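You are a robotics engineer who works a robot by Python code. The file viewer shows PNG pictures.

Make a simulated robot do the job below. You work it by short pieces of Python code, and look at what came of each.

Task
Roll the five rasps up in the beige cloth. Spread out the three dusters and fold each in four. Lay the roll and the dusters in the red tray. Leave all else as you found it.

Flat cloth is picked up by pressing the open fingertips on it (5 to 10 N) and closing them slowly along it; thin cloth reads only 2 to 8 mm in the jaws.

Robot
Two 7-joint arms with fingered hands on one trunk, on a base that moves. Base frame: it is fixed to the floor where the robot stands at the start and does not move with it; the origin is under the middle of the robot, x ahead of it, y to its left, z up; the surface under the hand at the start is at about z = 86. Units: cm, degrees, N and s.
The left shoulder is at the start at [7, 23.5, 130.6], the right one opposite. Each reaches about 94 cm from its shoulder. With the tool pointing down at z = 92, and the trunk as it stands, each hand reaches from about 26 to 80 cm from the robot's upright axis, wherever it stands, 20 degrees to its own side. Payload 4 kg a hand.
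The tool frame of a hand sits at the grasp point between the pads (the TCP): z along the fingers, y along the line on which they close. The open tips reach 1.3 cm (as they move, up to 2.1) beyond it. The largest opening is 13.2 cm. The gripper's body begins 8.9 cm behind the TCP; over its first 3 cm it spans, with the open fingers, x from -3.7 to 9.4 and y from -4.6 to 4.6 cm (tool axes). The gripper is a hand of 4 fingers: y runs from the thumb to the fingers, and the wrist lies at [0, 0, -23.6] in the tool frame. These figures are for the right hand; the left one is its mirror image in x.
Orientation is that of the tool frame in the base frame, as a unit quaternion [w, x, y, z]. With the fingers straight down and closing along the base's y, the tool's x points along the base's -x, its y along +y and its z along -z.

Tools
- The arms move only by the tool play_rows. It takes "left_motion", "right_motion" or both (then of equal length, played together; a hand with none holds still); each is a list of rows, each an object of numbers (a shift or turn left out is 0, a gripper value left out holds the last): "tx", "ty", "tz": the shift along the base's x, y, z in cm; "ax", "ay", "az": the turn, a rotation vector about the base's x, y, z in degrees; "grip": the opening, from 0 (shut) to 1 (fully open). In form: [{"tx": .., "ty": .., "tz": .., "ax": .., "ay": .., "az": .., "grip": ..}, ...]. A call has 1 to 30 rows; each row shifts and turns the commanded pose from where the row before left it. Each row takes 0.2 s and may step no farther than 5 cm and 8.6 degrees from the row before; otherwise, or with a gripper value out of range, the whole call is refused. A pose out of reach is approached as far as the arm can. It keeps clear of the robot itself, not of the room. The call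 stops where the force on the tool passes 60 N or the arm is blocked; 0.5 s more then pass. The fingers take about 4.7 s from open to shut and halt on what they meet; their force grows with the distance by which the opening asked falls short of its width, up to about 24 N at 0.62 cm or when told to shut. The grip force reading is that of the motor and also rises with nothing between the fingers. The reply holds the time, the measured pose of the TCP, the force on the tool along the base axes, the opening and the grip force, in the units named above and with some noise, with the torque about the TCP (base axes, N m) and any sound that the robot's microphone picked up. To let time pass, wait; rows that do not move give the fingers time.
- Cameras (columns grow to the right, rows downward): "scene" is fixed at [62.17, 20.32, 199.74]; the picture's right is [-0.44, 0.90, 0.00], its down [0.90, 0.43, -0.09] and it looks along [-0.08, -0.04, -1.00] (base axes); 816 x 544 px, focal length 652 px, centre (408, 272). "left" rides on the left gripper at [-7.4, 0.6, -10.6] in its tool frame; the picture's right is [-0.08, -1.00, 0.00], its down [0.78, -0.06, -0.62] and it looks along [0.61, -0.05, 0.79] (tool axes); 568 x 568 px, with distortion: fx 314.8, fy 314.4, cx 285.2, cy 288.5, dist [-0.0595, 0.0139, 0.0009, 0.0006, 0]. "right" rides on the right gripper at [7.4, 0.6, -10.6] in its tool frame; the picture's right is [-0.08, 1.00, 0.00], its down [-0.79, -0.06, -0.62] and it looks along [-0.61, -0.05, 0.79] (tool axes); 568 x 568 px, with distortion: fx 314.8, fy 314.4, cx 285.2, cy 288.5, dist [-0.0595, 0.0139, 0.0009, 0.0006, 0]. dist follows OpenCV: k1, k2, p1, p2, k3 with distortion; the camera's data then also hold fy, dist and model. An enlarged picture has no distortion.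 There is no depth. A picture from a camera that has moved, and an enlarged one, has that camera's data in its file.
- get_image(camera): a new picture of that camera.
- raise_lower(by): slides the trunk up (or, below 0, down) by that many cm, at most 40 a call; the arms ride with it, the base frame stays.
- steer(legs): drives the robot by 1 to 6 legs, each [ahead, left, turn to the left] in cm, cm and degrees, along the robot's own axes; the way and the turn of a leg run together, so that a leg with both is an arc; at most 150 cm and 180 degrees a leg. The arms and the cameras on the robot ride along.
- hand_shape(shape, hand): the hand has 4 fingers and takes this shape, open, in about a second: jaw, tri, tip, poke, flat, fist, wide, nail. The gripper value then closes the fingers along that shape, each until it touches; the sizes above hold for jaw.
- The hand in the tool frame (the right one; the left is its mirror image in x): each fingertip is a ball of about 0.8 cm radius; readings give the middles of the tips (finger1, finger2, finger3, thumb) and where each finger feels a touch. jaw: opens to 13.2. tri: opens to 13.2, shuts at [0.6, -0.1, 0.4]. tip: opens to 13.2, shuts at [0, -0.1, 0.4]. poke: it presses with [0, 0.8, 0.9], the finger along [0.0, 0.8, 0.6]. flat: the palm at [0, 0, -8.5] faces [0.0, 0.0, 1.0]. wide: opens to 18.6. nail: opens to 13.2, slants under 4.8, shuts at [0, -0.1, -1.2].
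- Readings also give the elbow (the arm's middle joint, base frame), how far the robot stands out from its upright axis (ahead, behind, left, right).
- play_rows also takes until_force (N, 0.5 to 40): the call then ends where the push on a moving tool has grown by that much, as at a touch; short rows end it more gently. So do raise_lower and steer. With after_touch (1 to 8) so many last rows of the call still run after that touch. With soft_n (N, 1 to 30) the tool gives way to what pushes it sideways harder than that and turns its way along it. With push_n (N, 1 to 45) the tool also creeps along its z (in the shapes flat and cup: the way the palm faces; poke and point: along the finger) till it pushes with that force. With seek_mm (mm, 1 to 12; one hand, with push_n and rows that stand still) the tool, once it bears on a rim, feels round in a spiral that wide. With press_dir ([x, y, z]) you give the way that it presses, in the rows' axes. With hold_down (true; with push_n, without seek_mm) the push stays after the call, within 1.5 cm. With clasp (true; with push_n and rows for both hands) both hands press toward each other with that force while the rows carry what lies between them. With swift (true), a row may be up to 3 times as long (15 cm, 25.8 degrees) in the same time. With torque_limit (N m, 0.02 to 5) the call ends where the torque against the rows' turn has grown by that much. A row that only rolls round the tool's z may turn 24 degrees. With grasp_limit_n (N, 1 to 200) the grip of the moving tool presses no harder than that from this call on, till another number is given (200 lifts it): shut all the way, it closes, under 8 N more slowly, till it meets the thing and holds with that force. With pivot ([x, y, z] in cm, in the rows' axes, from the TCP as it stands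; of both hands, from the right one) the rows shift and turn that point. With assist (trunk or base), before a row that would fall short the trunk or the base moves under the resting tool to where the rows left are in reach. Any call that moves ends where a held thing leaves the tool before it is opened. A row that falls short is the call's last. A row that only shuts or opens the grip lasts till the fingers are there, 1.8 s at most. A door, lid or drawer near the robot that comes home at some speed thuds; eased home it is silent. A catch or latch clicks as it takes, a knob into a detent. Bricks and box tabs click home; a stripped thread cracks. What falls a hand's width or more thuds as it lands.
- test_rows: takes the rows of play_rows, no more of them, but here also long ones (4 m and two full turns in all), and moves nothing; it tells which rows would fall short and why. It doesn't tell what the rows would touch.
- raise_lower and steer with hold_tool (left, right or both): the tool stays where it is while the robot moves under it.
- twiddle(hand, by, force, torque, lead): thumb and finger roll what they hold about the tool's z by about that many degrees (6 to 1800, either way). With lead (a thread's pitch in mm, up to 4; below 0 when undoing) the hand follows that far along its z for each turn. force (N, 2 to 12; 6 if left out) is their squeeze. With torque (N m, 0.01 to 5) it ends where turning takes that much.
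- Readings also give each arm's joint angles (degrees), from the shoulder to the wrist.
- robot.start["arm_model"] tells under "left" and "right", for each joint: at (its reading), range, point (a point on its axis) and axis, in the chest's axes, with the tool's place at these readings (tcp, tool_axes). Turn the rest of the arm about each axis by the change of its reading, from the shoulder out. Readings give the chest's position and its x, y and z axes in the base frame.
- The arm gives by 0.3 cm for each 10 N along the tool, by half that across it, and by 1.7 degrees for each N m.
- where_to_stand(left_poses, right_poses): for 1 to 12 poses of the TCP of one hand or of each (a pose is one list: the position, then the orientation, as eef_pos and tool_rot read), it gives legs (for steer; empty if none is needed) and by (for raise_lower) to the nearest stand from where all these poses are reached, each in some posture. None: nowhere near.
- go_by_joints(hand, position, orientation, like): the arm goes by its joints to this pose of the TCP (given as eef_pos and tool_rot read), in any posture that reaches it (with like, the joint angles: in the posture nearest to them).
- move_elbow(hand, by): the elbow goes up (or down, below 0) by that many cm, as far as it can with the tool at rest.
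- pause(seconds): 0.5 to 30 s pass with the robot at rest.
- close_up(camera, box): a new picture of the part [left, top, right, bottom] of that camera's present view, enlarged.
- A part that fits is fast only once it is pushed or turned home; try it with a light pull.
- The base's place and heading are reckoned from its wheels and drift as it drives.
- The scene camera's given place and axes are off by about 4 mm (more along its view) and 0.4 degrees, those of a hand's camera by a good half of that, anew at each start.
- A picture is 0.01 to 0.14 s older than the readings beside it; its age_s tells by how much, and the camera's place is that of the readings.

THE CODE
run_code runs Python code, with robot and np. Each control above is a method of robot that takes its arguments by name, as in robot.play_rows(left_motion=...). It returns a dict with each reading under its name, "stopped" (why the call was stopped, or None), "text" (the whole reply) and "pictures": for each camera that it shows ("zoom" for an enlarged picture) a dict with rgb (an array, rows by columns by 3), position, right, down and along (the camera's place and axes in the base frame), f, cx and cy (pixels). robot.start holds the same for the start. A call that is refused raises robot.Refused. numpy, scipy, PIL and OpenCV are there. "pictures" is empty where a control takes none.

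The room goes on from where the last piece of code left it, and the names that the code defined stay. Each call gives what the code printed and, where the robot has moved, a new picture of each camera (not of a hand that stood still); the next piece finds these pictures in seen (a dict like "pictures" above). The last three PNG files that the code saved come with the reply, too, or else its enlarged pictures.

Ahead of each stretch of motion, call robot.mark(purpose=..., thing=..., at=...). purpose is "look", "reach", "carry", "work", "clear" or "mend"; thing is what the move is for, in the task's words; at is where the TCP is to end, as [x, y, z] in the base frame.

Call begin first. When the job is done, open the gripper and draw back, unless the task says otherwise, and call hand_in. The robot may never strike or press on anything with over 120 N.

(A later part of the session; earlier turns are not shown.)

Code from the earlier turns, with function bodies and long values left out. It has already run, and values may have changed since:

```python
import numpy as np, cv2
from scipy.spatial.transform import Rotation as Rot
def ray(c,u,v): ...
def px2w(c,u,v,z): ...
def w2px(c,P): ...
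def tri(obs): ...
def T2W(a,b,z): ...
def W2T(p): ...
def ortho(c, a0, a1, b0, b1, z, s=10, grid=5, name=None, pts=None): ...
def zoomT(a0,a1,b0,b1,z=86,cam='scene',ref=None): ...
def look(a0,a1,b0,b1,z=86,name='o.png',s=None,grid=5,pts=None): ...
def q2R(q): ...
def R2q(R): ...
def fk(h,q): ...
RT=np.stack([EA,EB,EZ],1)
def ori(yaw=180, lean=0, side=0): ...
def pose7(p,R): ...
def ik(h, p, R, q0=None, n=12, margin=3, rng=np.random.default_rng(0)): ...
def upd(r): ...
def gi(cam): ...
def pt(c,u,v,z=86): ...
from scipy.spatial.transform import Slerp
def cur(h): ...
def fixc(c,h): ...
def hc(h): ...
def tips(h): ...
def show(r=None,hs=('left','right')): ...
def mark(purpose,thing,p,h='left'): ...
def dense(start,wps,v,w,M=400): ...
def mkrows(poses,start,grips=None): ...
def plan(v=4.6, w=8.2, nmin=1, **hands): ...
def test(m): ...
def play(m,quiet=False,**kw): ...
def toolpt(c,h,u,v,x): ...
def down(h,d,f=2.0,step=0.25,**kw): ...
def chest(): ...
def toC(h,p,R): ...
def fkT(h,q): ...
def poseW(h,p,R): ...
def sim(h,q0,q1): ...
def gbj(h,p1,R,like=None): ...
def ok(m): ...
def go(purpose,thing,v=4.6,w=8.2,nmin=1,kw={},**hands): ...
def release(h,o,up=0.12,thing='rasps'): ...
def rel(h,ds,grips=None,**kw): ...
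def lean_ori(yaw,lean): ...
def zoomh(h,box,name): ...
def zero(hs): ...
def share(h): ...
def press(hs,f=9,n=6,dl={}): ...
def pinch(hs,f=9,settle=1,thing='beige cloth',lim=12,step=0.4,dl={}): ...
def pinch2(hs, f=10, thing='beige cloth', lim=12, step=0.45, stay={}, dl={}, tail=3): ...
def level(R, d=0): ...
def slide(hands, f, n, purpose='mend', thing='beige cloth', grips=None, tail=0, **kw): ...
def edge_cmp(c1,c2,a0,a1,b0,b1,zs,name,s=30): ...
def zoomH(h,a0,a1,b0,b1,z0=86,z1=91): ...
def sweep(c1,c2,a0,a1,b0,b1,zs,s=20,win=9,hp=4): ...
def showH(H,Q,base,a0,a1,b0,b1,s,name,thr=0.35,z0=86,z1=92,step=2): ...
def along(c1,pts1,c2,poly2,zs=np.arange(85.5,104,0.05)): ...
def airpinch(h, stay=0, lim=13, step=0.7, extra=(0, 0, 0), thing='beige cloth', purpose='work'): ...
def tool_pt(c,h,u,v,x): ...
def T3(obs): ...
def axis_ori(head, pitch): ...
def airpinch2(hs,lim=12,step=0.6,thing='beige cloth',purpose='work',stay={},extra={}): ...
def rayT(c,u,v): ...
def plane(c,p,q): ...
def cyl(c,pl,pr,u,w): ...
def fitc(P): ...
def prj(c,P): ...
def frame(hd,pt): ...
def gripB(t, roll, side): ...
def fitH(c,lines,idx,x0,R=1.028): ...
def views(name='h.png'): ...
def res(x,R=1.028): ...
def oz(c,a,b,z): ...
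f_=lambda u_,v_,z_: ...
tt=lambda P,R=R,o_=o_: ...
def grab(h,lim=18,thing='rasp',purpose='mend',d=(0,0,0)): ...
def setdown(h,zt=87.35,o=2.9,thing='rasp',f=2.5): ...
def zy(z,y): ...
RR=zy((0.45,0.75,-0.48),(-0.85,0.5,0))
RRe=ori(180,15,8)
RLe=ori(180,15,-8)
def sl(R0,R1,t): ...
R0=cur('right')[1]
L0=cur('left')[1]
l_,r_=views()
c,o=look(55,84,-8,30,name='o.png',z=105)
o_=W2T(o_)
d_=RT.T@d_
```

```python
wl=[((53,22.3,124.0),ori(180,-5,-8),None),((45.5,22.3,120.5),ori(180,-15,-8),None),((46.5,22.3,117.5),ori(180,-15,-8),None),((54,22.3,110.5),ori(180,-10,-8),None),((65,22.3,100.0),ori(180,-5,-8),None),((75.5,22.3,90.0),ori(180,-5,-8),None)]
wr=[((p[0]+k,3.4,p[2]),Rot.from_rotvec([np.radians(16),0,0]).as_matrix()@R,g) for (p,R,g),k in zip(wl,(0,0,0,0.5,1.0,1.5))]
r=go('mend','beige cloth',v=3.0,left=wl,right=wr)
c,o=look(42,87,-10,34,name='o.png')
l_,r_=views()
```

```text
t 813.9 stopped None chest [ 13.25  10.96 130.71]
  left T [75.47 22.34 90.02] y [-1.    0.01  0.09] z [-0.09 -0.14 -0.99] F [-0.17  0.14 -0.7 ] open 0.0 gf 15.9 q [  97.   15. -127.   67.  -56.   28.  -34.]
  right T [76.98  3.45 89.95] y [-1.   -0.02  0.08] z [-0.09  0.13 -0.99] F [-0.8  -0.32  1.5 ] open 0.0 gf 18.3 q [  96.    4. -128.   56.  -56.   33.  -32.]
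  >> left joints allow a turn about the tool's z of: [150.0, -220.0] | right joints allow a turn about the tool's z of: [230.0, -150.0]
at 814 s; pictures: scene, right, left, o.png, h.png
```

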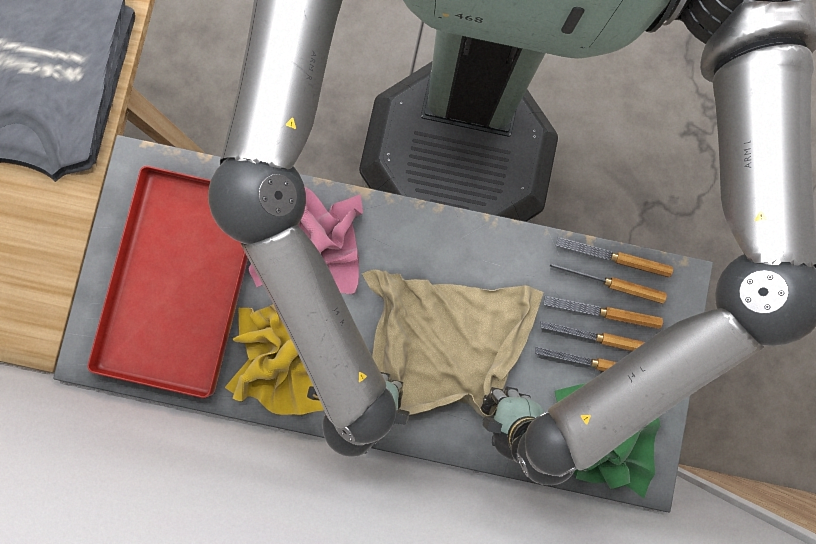

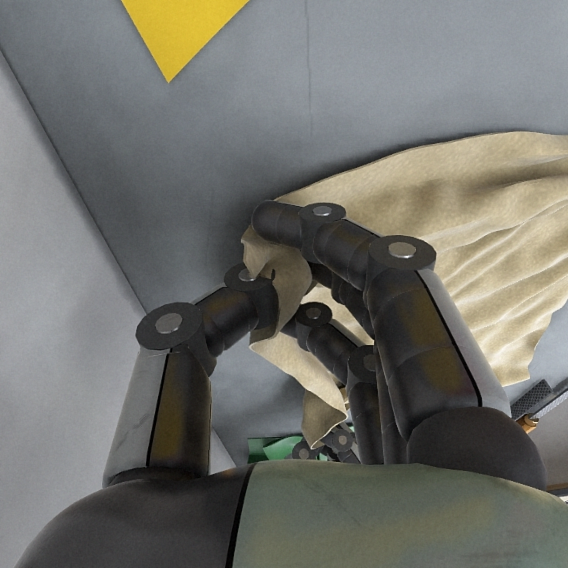

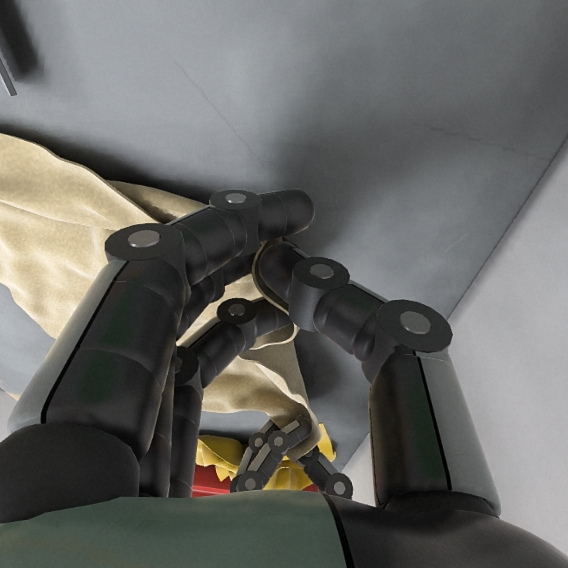

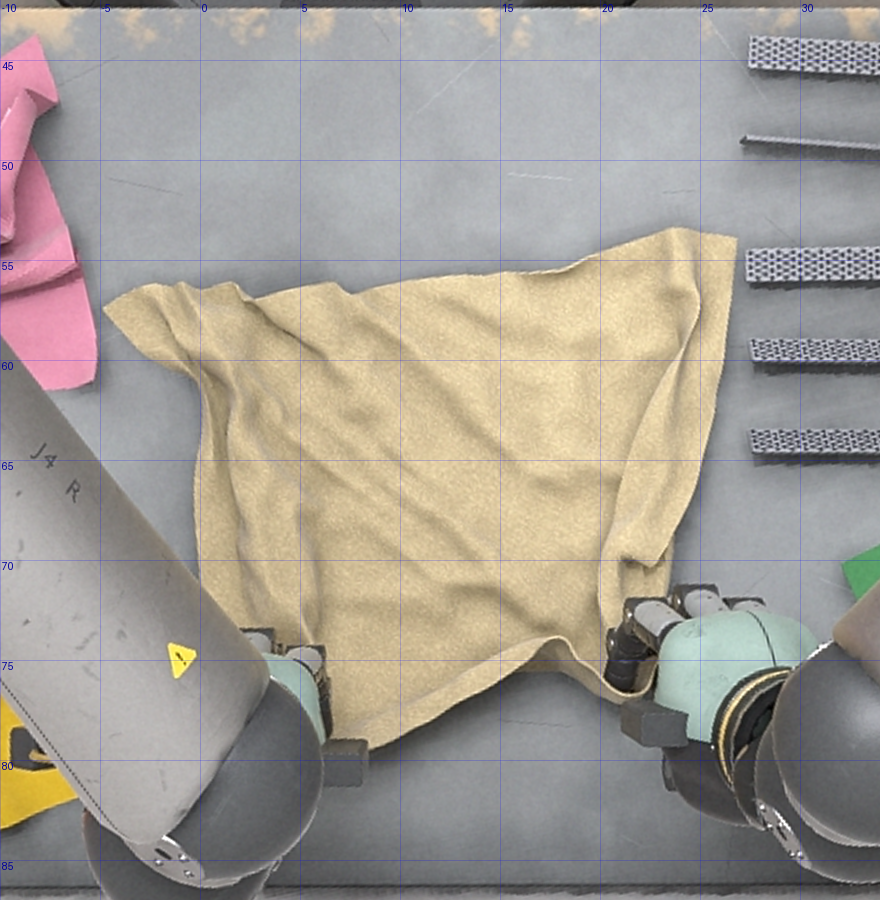

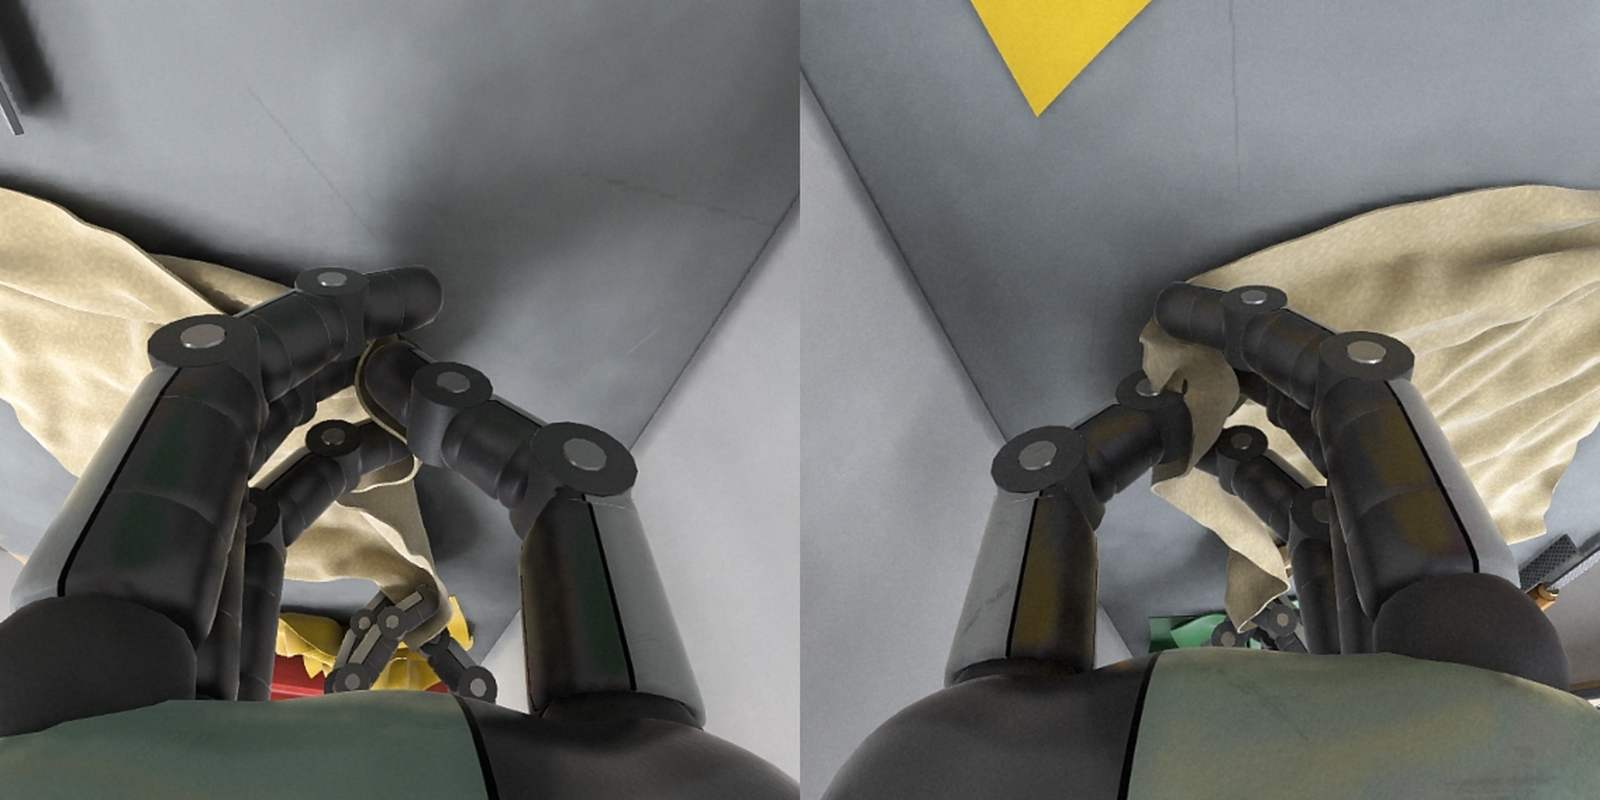

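```python
r=release('left',6.0,up=0,thing='beige cloth')
r=go('mend','beige cloth',v=3.5,left=[((75.5,24.0,94.0),ori(180,-3,-8),6.0),((68.0,28.0,99.0),ori(185,0,-15),4.5)])
c,o=look(48,87,-10,34,name='o.png',grid=2)
l_,r_=views()
```

```text
t 815.1 stopped None chest [ 13.23  10.97 130.7 ]
  left T [75.51 22.35 90.02] y [-1.    0.01  0.09] z [-0.09 -0.14 -0.99] F [-0.26 -0.24 -0.3 ] open 5.97 gf 0.0 q [  97.   15. -127.   67.  -56.   28.  -34.]
  >> left_mean force: [-0.35, -0.22, -0.26] | right_mean force: [-1.13, -0.84, 0.9] | left joints allow a turn about the tool's z of: [150.0, -220.0]
t 817.1 stopped None chest [ 13.2   11.03 130.73]
  left T [68.   28.   98.97] y [-1.   -0.09  0.02] z [ 0.   -0.26 -0.97] F [-0.14 -0.17  0.1 ] open 4.49 gf 0.1 q [ 109.   42. -120.  101.  -57.   18.  -24.]
  >> left joints allow a turn about the tool's z of: [150.0, -200.0]
at 817 s; pictures: scene, left, o.png, h.png
```

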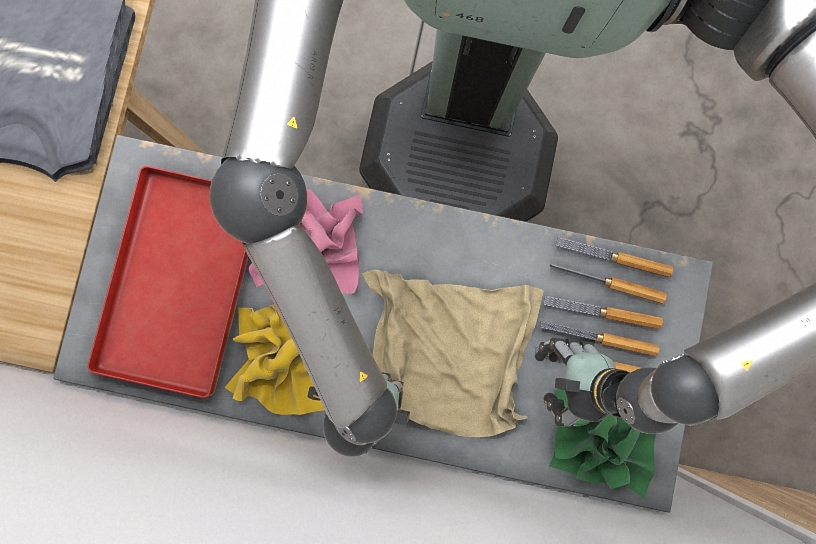

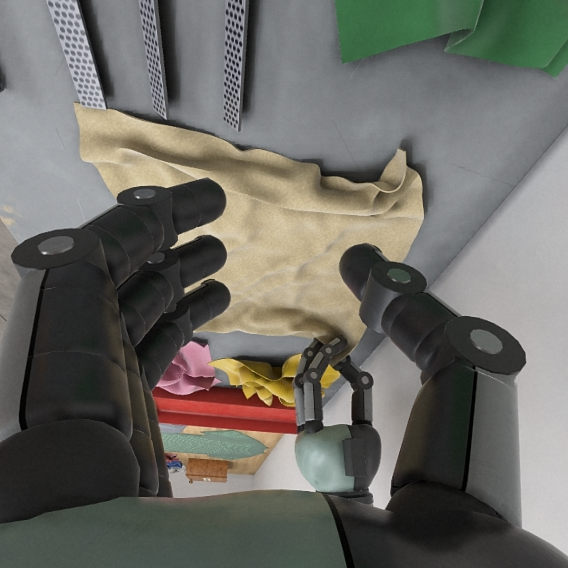

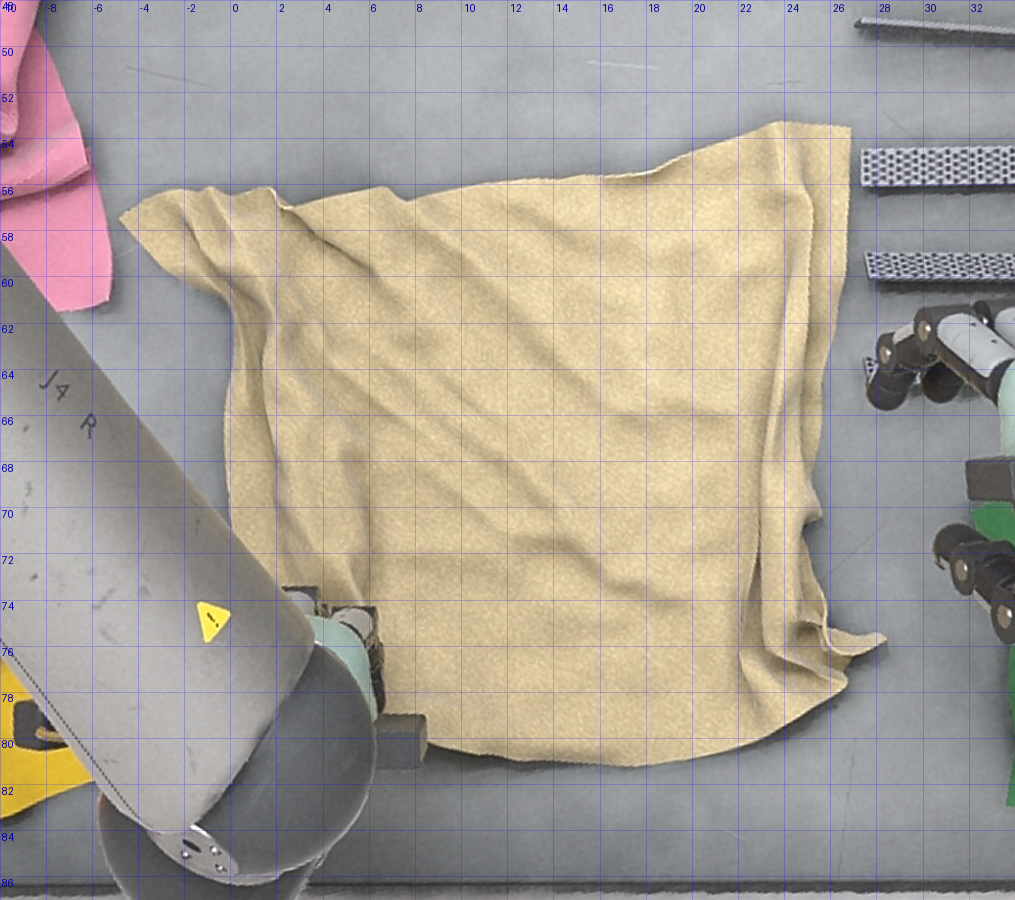

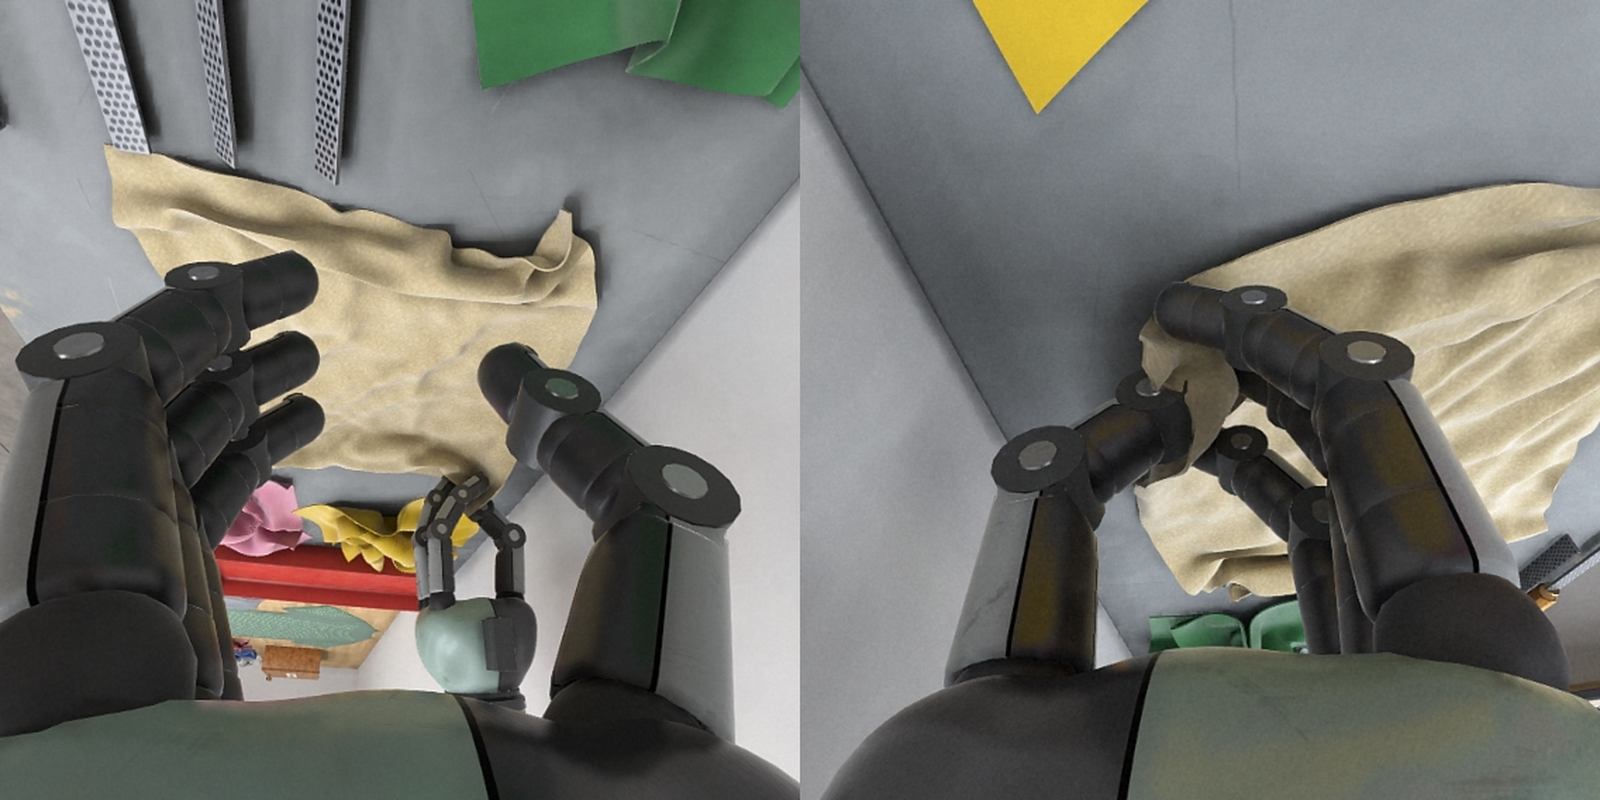

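```python
RL=ori(175,0,0)
r=go('mend','beige cloth',v=4.4,left=[((60.0,8.0,96.0),ori(178,0,-4),4.0),((58.6,-0.8,92.0),RL,4.0)])
l_=hc('left')
o=ortho(l_,51,66,-9,7,86.4,s=58,grid=1,name='o.png')
z1=zoomh('left',[160,110,420,370],'z1.png')
print(tips('left'))
```

```text
t 819.7 stopped None chest [ 13.17  10.86 130.65]
  left T [58.54 -0.87 91.96] y [-1.    0.09  0.  ] z [-0.  0. -1.] F [-0.27  0.17 -0.1 ] open 3.98 gf 0.1 q [ 100.  -10. -116.   87.  -63.   12.    1.]
  >> left joints allow a turn about the tool's z of: [140.0, -30.0]
[[55.95  1.68 91.39]
 [55.75 -0.61 91.5 ]
 [55.53 -2.92 91.5 ]
 [61.34 -1.11 91.6 ]]
at 820 s; pictures: scene, left, o.png, z1.png
```

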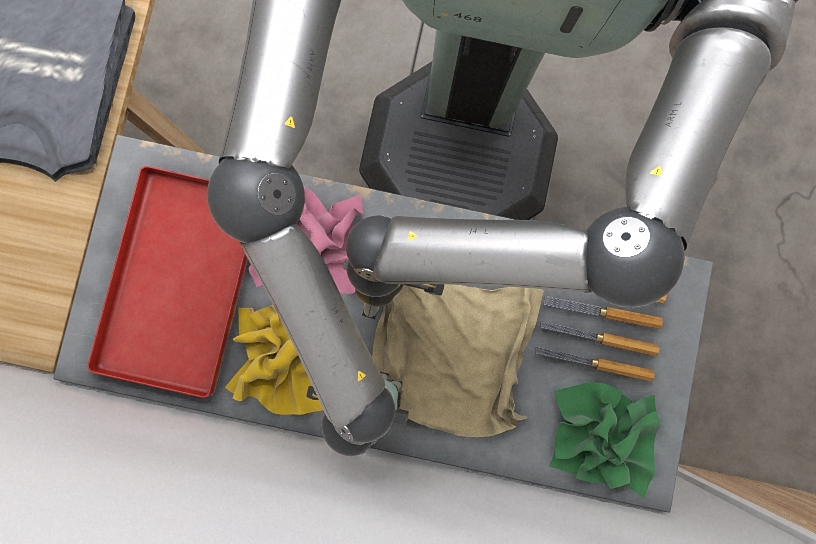

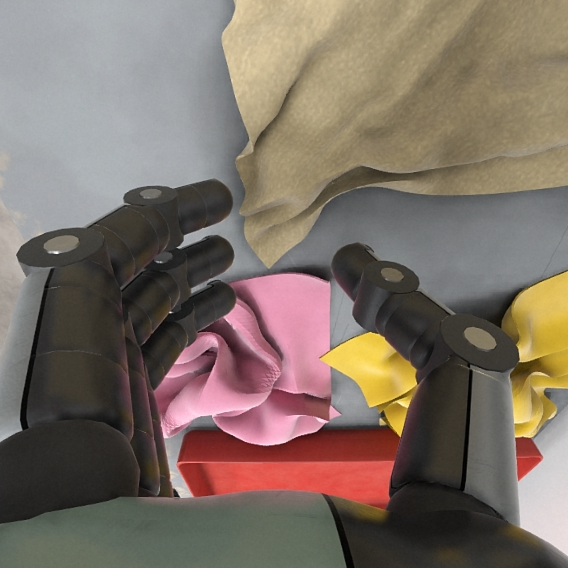

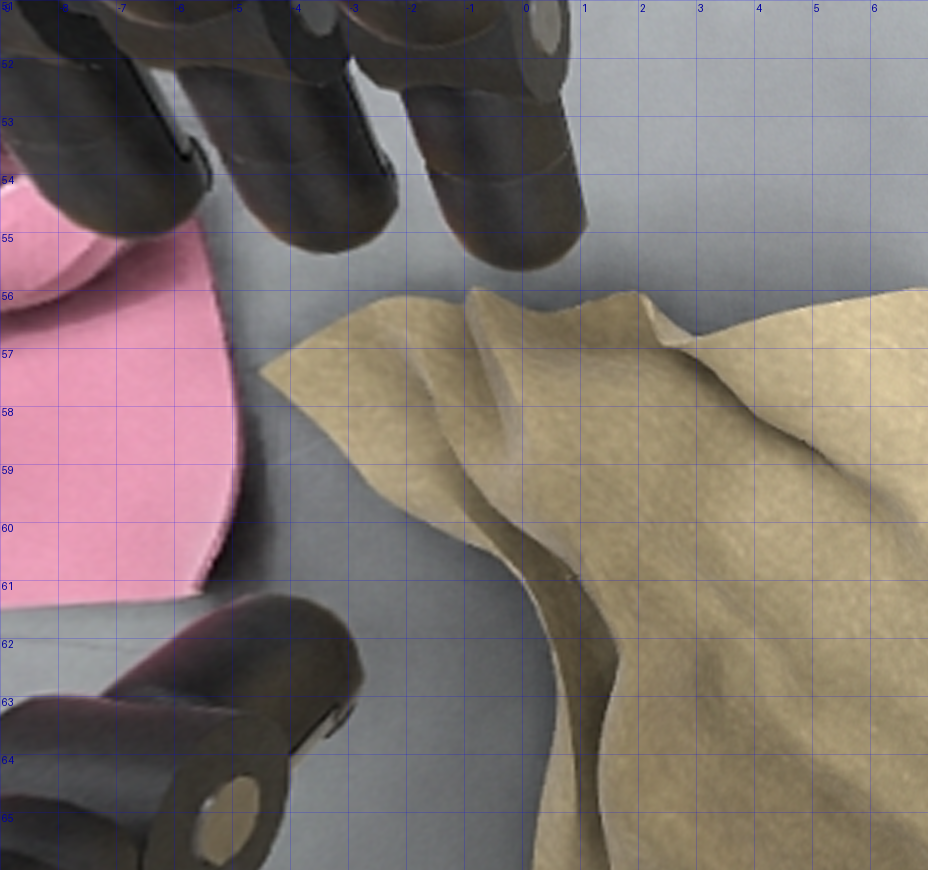

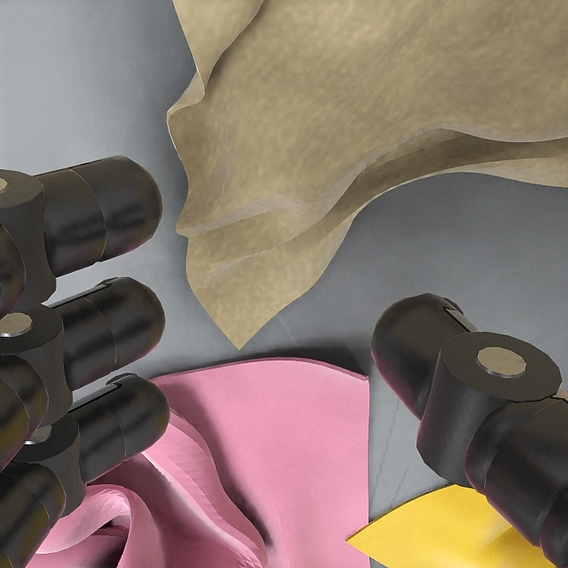

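```python
RL=ori(106,0,0)
r=go('mend','beige cloth',v=2.0,left=[((58.2,0.25,89.6),ori(112,0,0),3.9),((58.2,0.25,88.0),RL,3.9)])
zero(['left'])
r=down('left',0.9,f=2.5,step=0.25)
print(tips('left'))
r=press(['left'],f=10,n=4)
r=pinch2(['left'],f=10,lim=16)
z1=zoomh('left',[180,150,420,390],'z1.png')
```

```text
t 822.1 stopped None chest [ 13.18  10.82 130.76]
  left T [58.19  0.19 88.01] y [-0.27  0.96  0.  ] z [-0. -0. -1.] F [-0.32 -0.03  0.2 ] open 3.98 gf 0.1 q [ 100.  -11. -124.   88.  -55.   11.  -65.]
  >> left joints allow a turn about the tool's z of: [100.0, -250.0]
t 823.7 stopped stopped in row 4 (left hand): the force on the tool changed by as much as was asked; the commanded pose now lies on the row's line, as far along as the tool got chest [ 13.17  10.84 130.76]
  left T [58.23  0.29 87.39] y [-0.28  0.96  0.  ] z [-0.  0. -1.] F [0.07 0.29 1.  ] open 3.96 gf 0.0 q [  99.  -11. -124.   87.  -54.   11.  -65.]
  >> left joints allow a turn about the tool's z of: [100.0, -250.0] | stopped in row 4 (left hand): the force on the tool changed by as much as was asked; the commanded pose now lies on the row's line, as far along as the tool got
[[59.68  3.63 86.82]
 [57.44  2.85 86.92]
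 [55.24  2.35 86.93]
 [59.03 -2.4  87.03]]
left thumb share,F,x (0.12, 8.7, 0.5) z 87.29 tips z [0.58 0.48 0.46 0.35] [0.14, 0.08, 0.02] None
t 828.0 stopped None chest [ 13.08  10.88 130.75]
  left T [58.24  0.25 87.09] y [-0.28  0.96  0.  ] z [-0.  0. -1.] F [-0.28  1.4  11.1 ] open 0.88 gf 16.0 q [  99.  -12. -125.   86.  -54.   11.  -66.]
  >> left_mean force: [-0.94, 1.52, 9.47] | right_mean force: [-0.39, -0.71, 0.86] | left joints allow a turn about the tool's z of: [100.0, -250.0]
left [[-2.39, 0.68, 0.26], [0.02, 1.37, 0.37], [2.32, 0.61, 0.31], [-0.01, -0.35, -0.14]]
at 828 s; pictures: scene, left, z1.png
```

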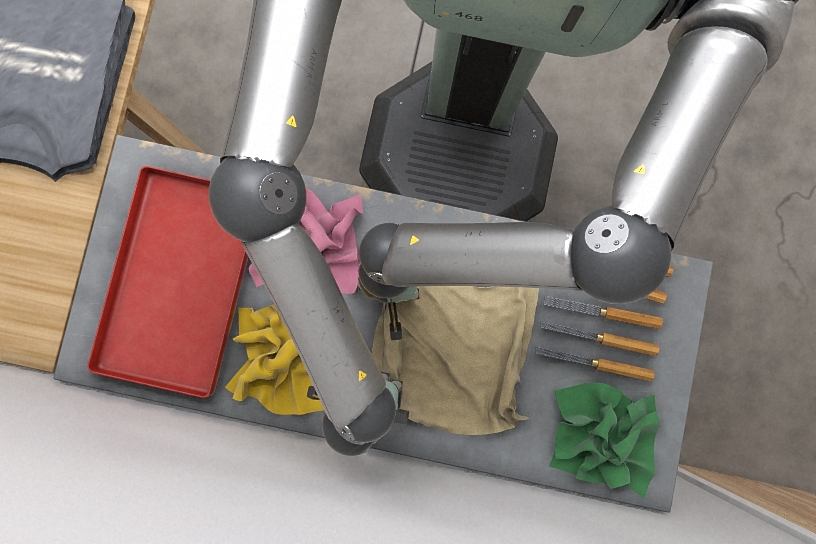

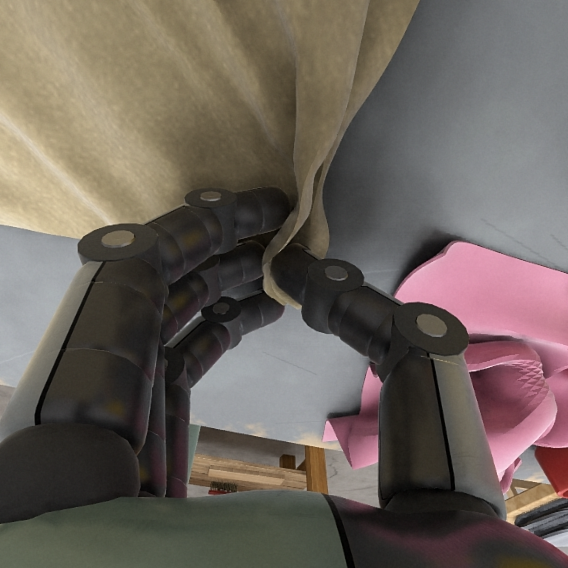

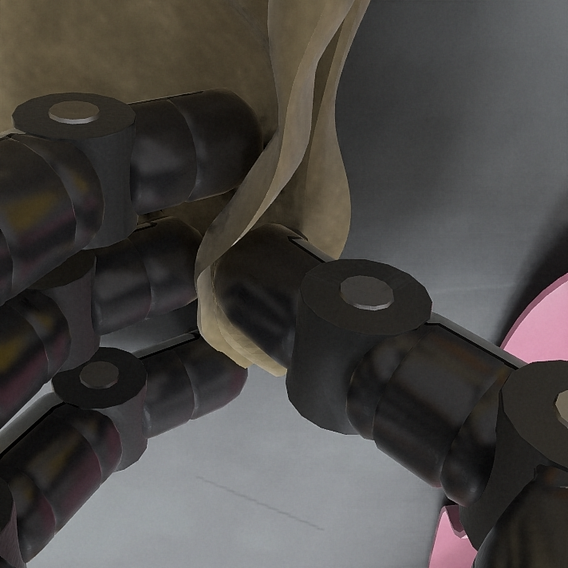

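```python
r=go('mend','beige cloth',v=3.5,w=7.0,left=[((58.2,0.8,92.0),ori(105,0,0),None),((58.0,3.5,101.0),ori(98,0,0),None),((60.0,12.5,116.0),ori(70,0,0),None),((68.0,20.0,123.5),ori(48,3,-3),None),((78.5,22.0,123.5),ori(40,5,-5),None)],
 right=[((77.0,3.6,93.5),ori(179,-4,8),None),((77.0,5.0,102.0),ori(168,0,6),None),((75.0,1.5,116.0),ori(135,3,5),None),((74.0,1.0,123.5),ori(100,5,5),None),((78.5,1.6,123.5),ori(85,5,5),None)])
r=upd(robot.pause(seconds=1.0))
l_,r_=views()
c,o=look(65,90,-8,30,name='o.png',z=105)
```

```text
t 833.1 stopped None chest [ 13.16  10.95 130.76]
  left T [ 78.53  22.01 123.15] y [0.77 0.64 0.  ] z [ 0.08 -0.09 -0.99] F [-0.23 -1.38 -0.5 ] open 0.0 gf 16.4 q [ 136.    8. -140.   71.  -56.   55. -168.]
  right T [ 78.59   1.59 123.46] y [0.08 0.99 0.09] z [ 0.09  0.08 -0.99] F [-0.54  1.16  0.8 ] open 0.0 gf 17.9 q [ 130.    3. -130.   60.  -72.   51.   59.]
  >> left joints allow a turn about the tool's z of: [10.0, -350.0] | right joints allow a turn about the tool's z of: [120.0, -250.0]
at 835 s; pictures: scene, right, left, h.png, o.png
```

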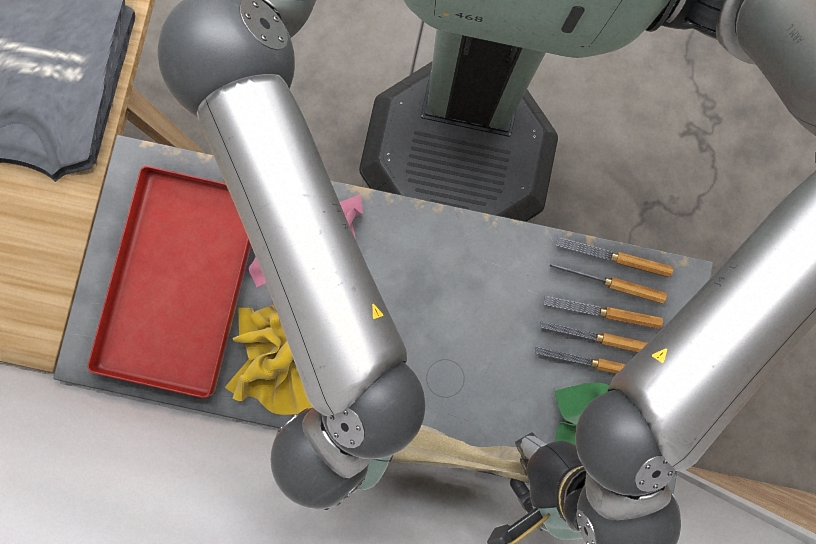

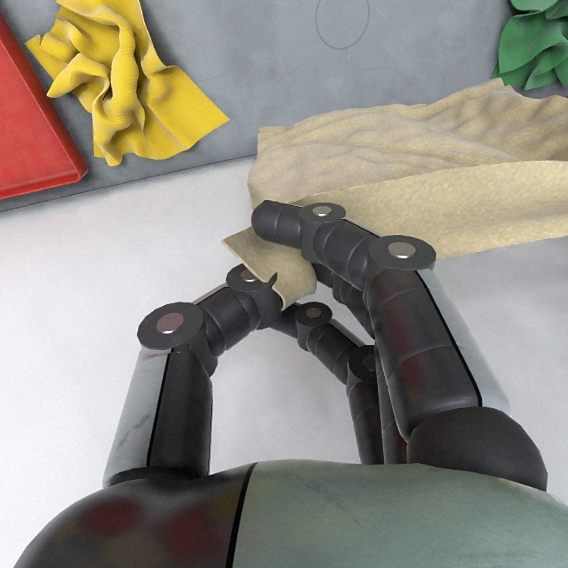

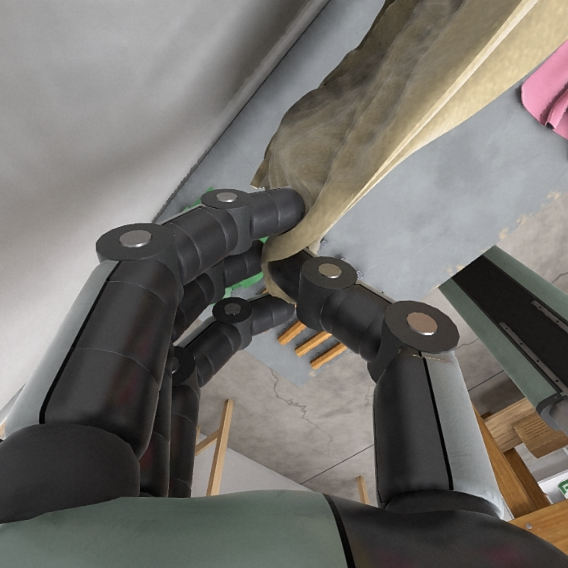

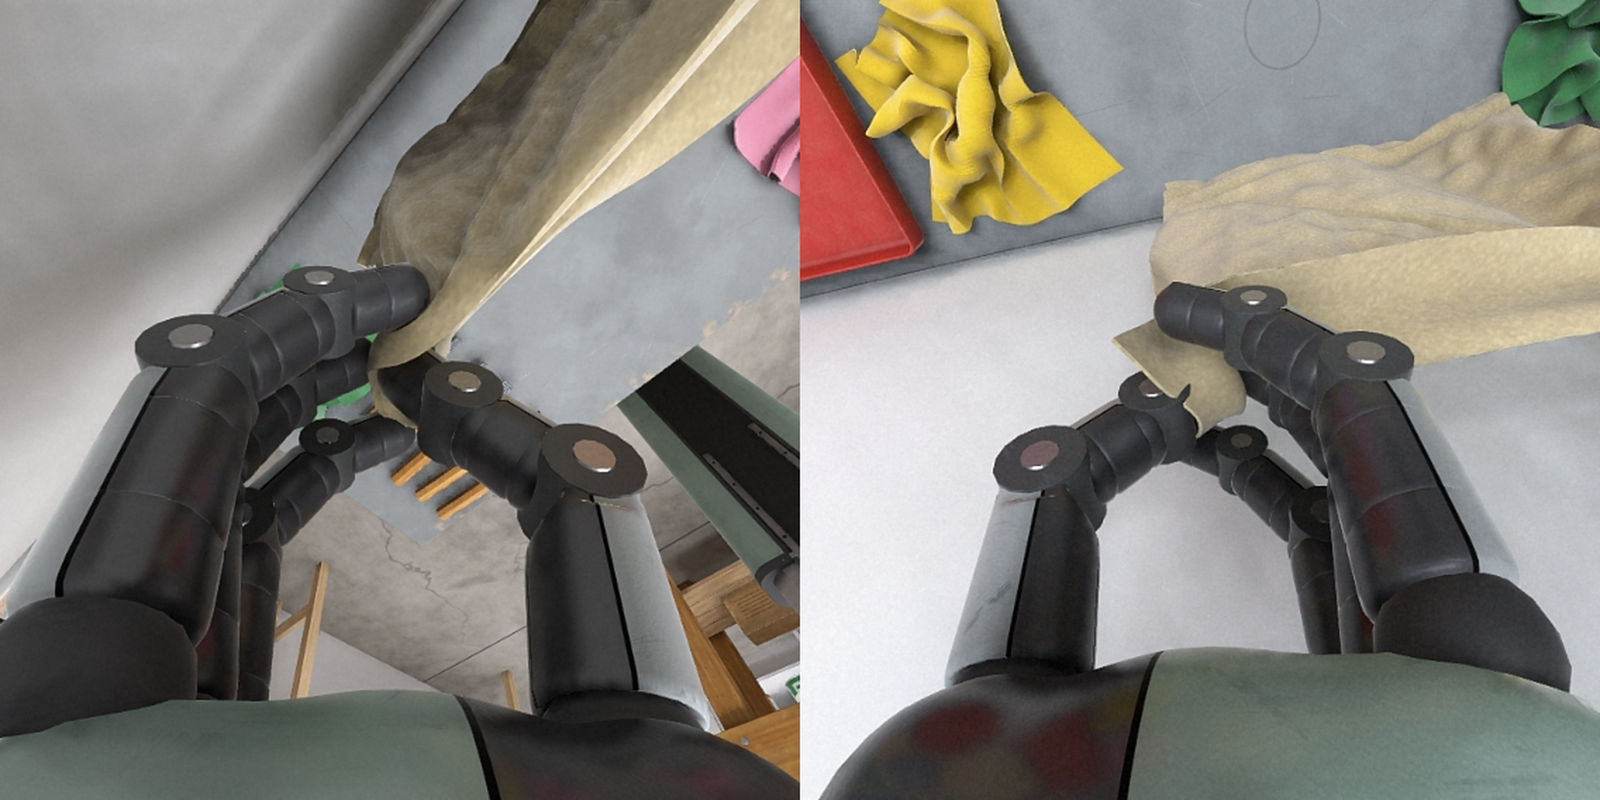

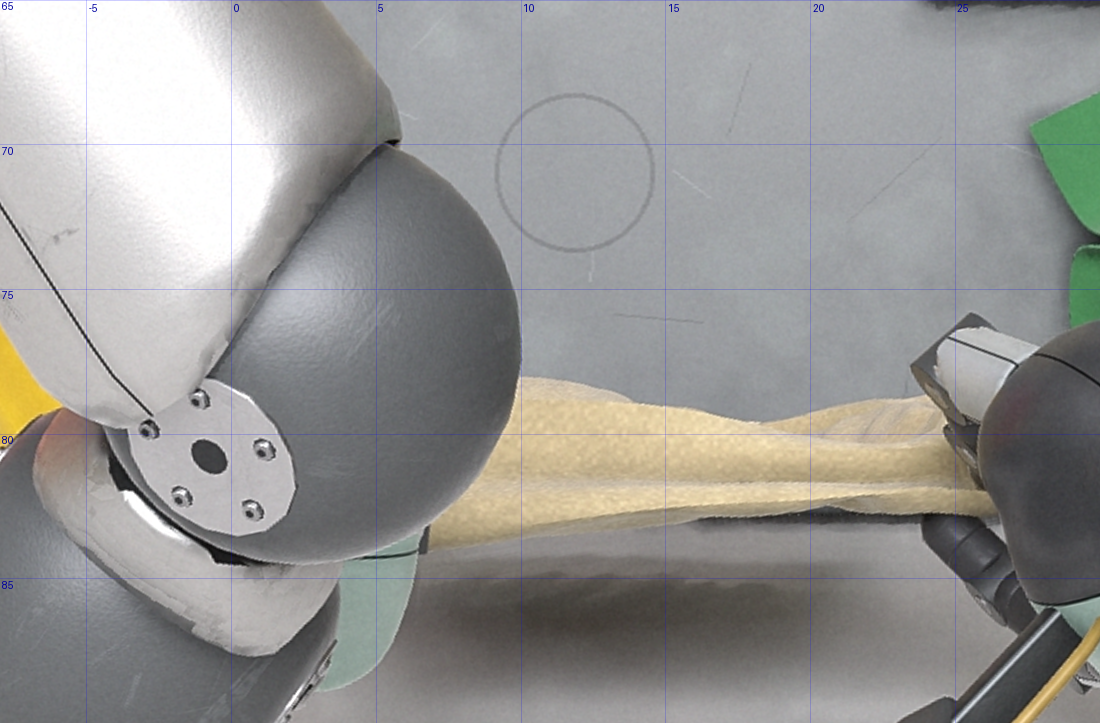

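```python
o_,d_=ray(r_,259,128);o_=W2T(o_);d_=RT.T@d_;print([np.round(o_+d_*(a-o_[0])/d_[0],1) for a in (78,79.5,81)])
o_,d_=ray(r_,500,80);o_=W2T(o_);d_=RT.T@d_;print([np.round(o_+d_*(a-o_[0])/d_[0],1) for a in (76,77.5,79)])
wl=[((78.8,21.9,119.5),ori(41,5,-5),None),((77.0,21.9,116.5),ori(42,4,-5),None),((69.0,21.9,109.0),ori(44,0,-5),None),((58.0,21.9,99.0),ori(48,-5,-5),None),((47.5,21.9,89.5),ori(52,-10,-5),None)]
wr=[((78.8,1.9,119.5),ori(85,5,5),None),((77.0,1.9,116.5),ori(85,4,5),None),((69.0,1.9,109.0),ori(85,0,5),None),((58.0,1.9,99.0),ori(85,-5,5),None),((47.5,1.9,89.5),ori(85,-10,5),None)]
print(ok(plan(v=3.0,left=wl,right=wr)))
```

```text
[array([ 78. ,   1.2, 104.5]), array([79.5,  1. , 98.7]), array([81. ,  0.9, 93. ])]
[array([ 76. ,  17.3, 111.3]), array([ 77.5,  21.5, 105.3]), array([79. , 25.6, 99.3])]
True
at 837 s; pictures: scene
```

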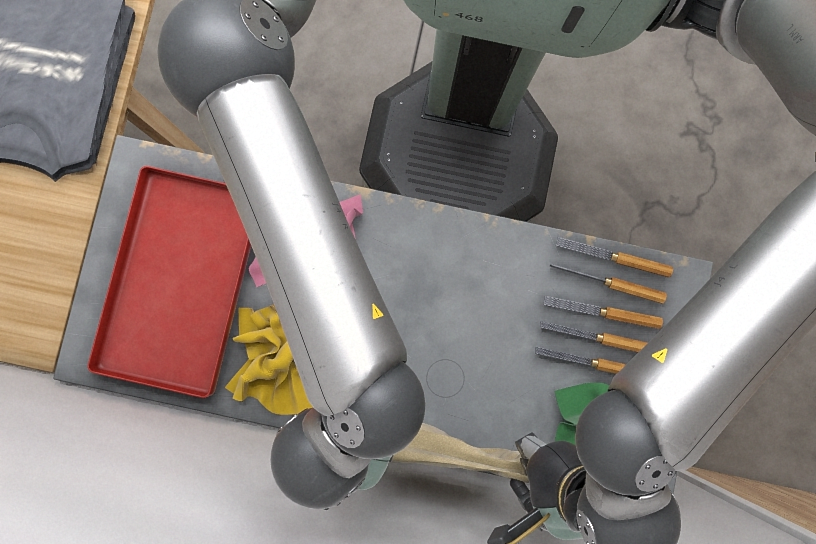

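```python
r=go('mend','beige cloth',v=3.0,left=wl,right=wr)
c,o=look(41,87,-10,34,name='o.png')
l_,r_=views()
```

```text
t 841.3 stopped None chest [ 13.06  10.94 130.58]
  left T [47.42 21.97 89.52] y [ 0.6   0.78 -0.18] z [-0.17 -0.09 -0.98] F [-0.14 -0.58 -0.4 ] open 0.0 gf 15.5 q [ 102.   31. -127.  126.  -54.    2. -129.]
  right T [47.48  1.83 89.45] y [0.1  0.99 0.07] z [-0.17  0.09 -0.98] F [-0.7  -0.34  0.6 ] open 0.0 gf 18.1 q [ 100.   23. -122.  122.  -55.    2.  100.]
  >> left joints allow a turn about the tool's z of: [40.0, -300.0] | right joints allow a turn about the tool's z of: [70.0, -280.0]
at 841 s; pictures: scene, right, left, o.png, h.png
```

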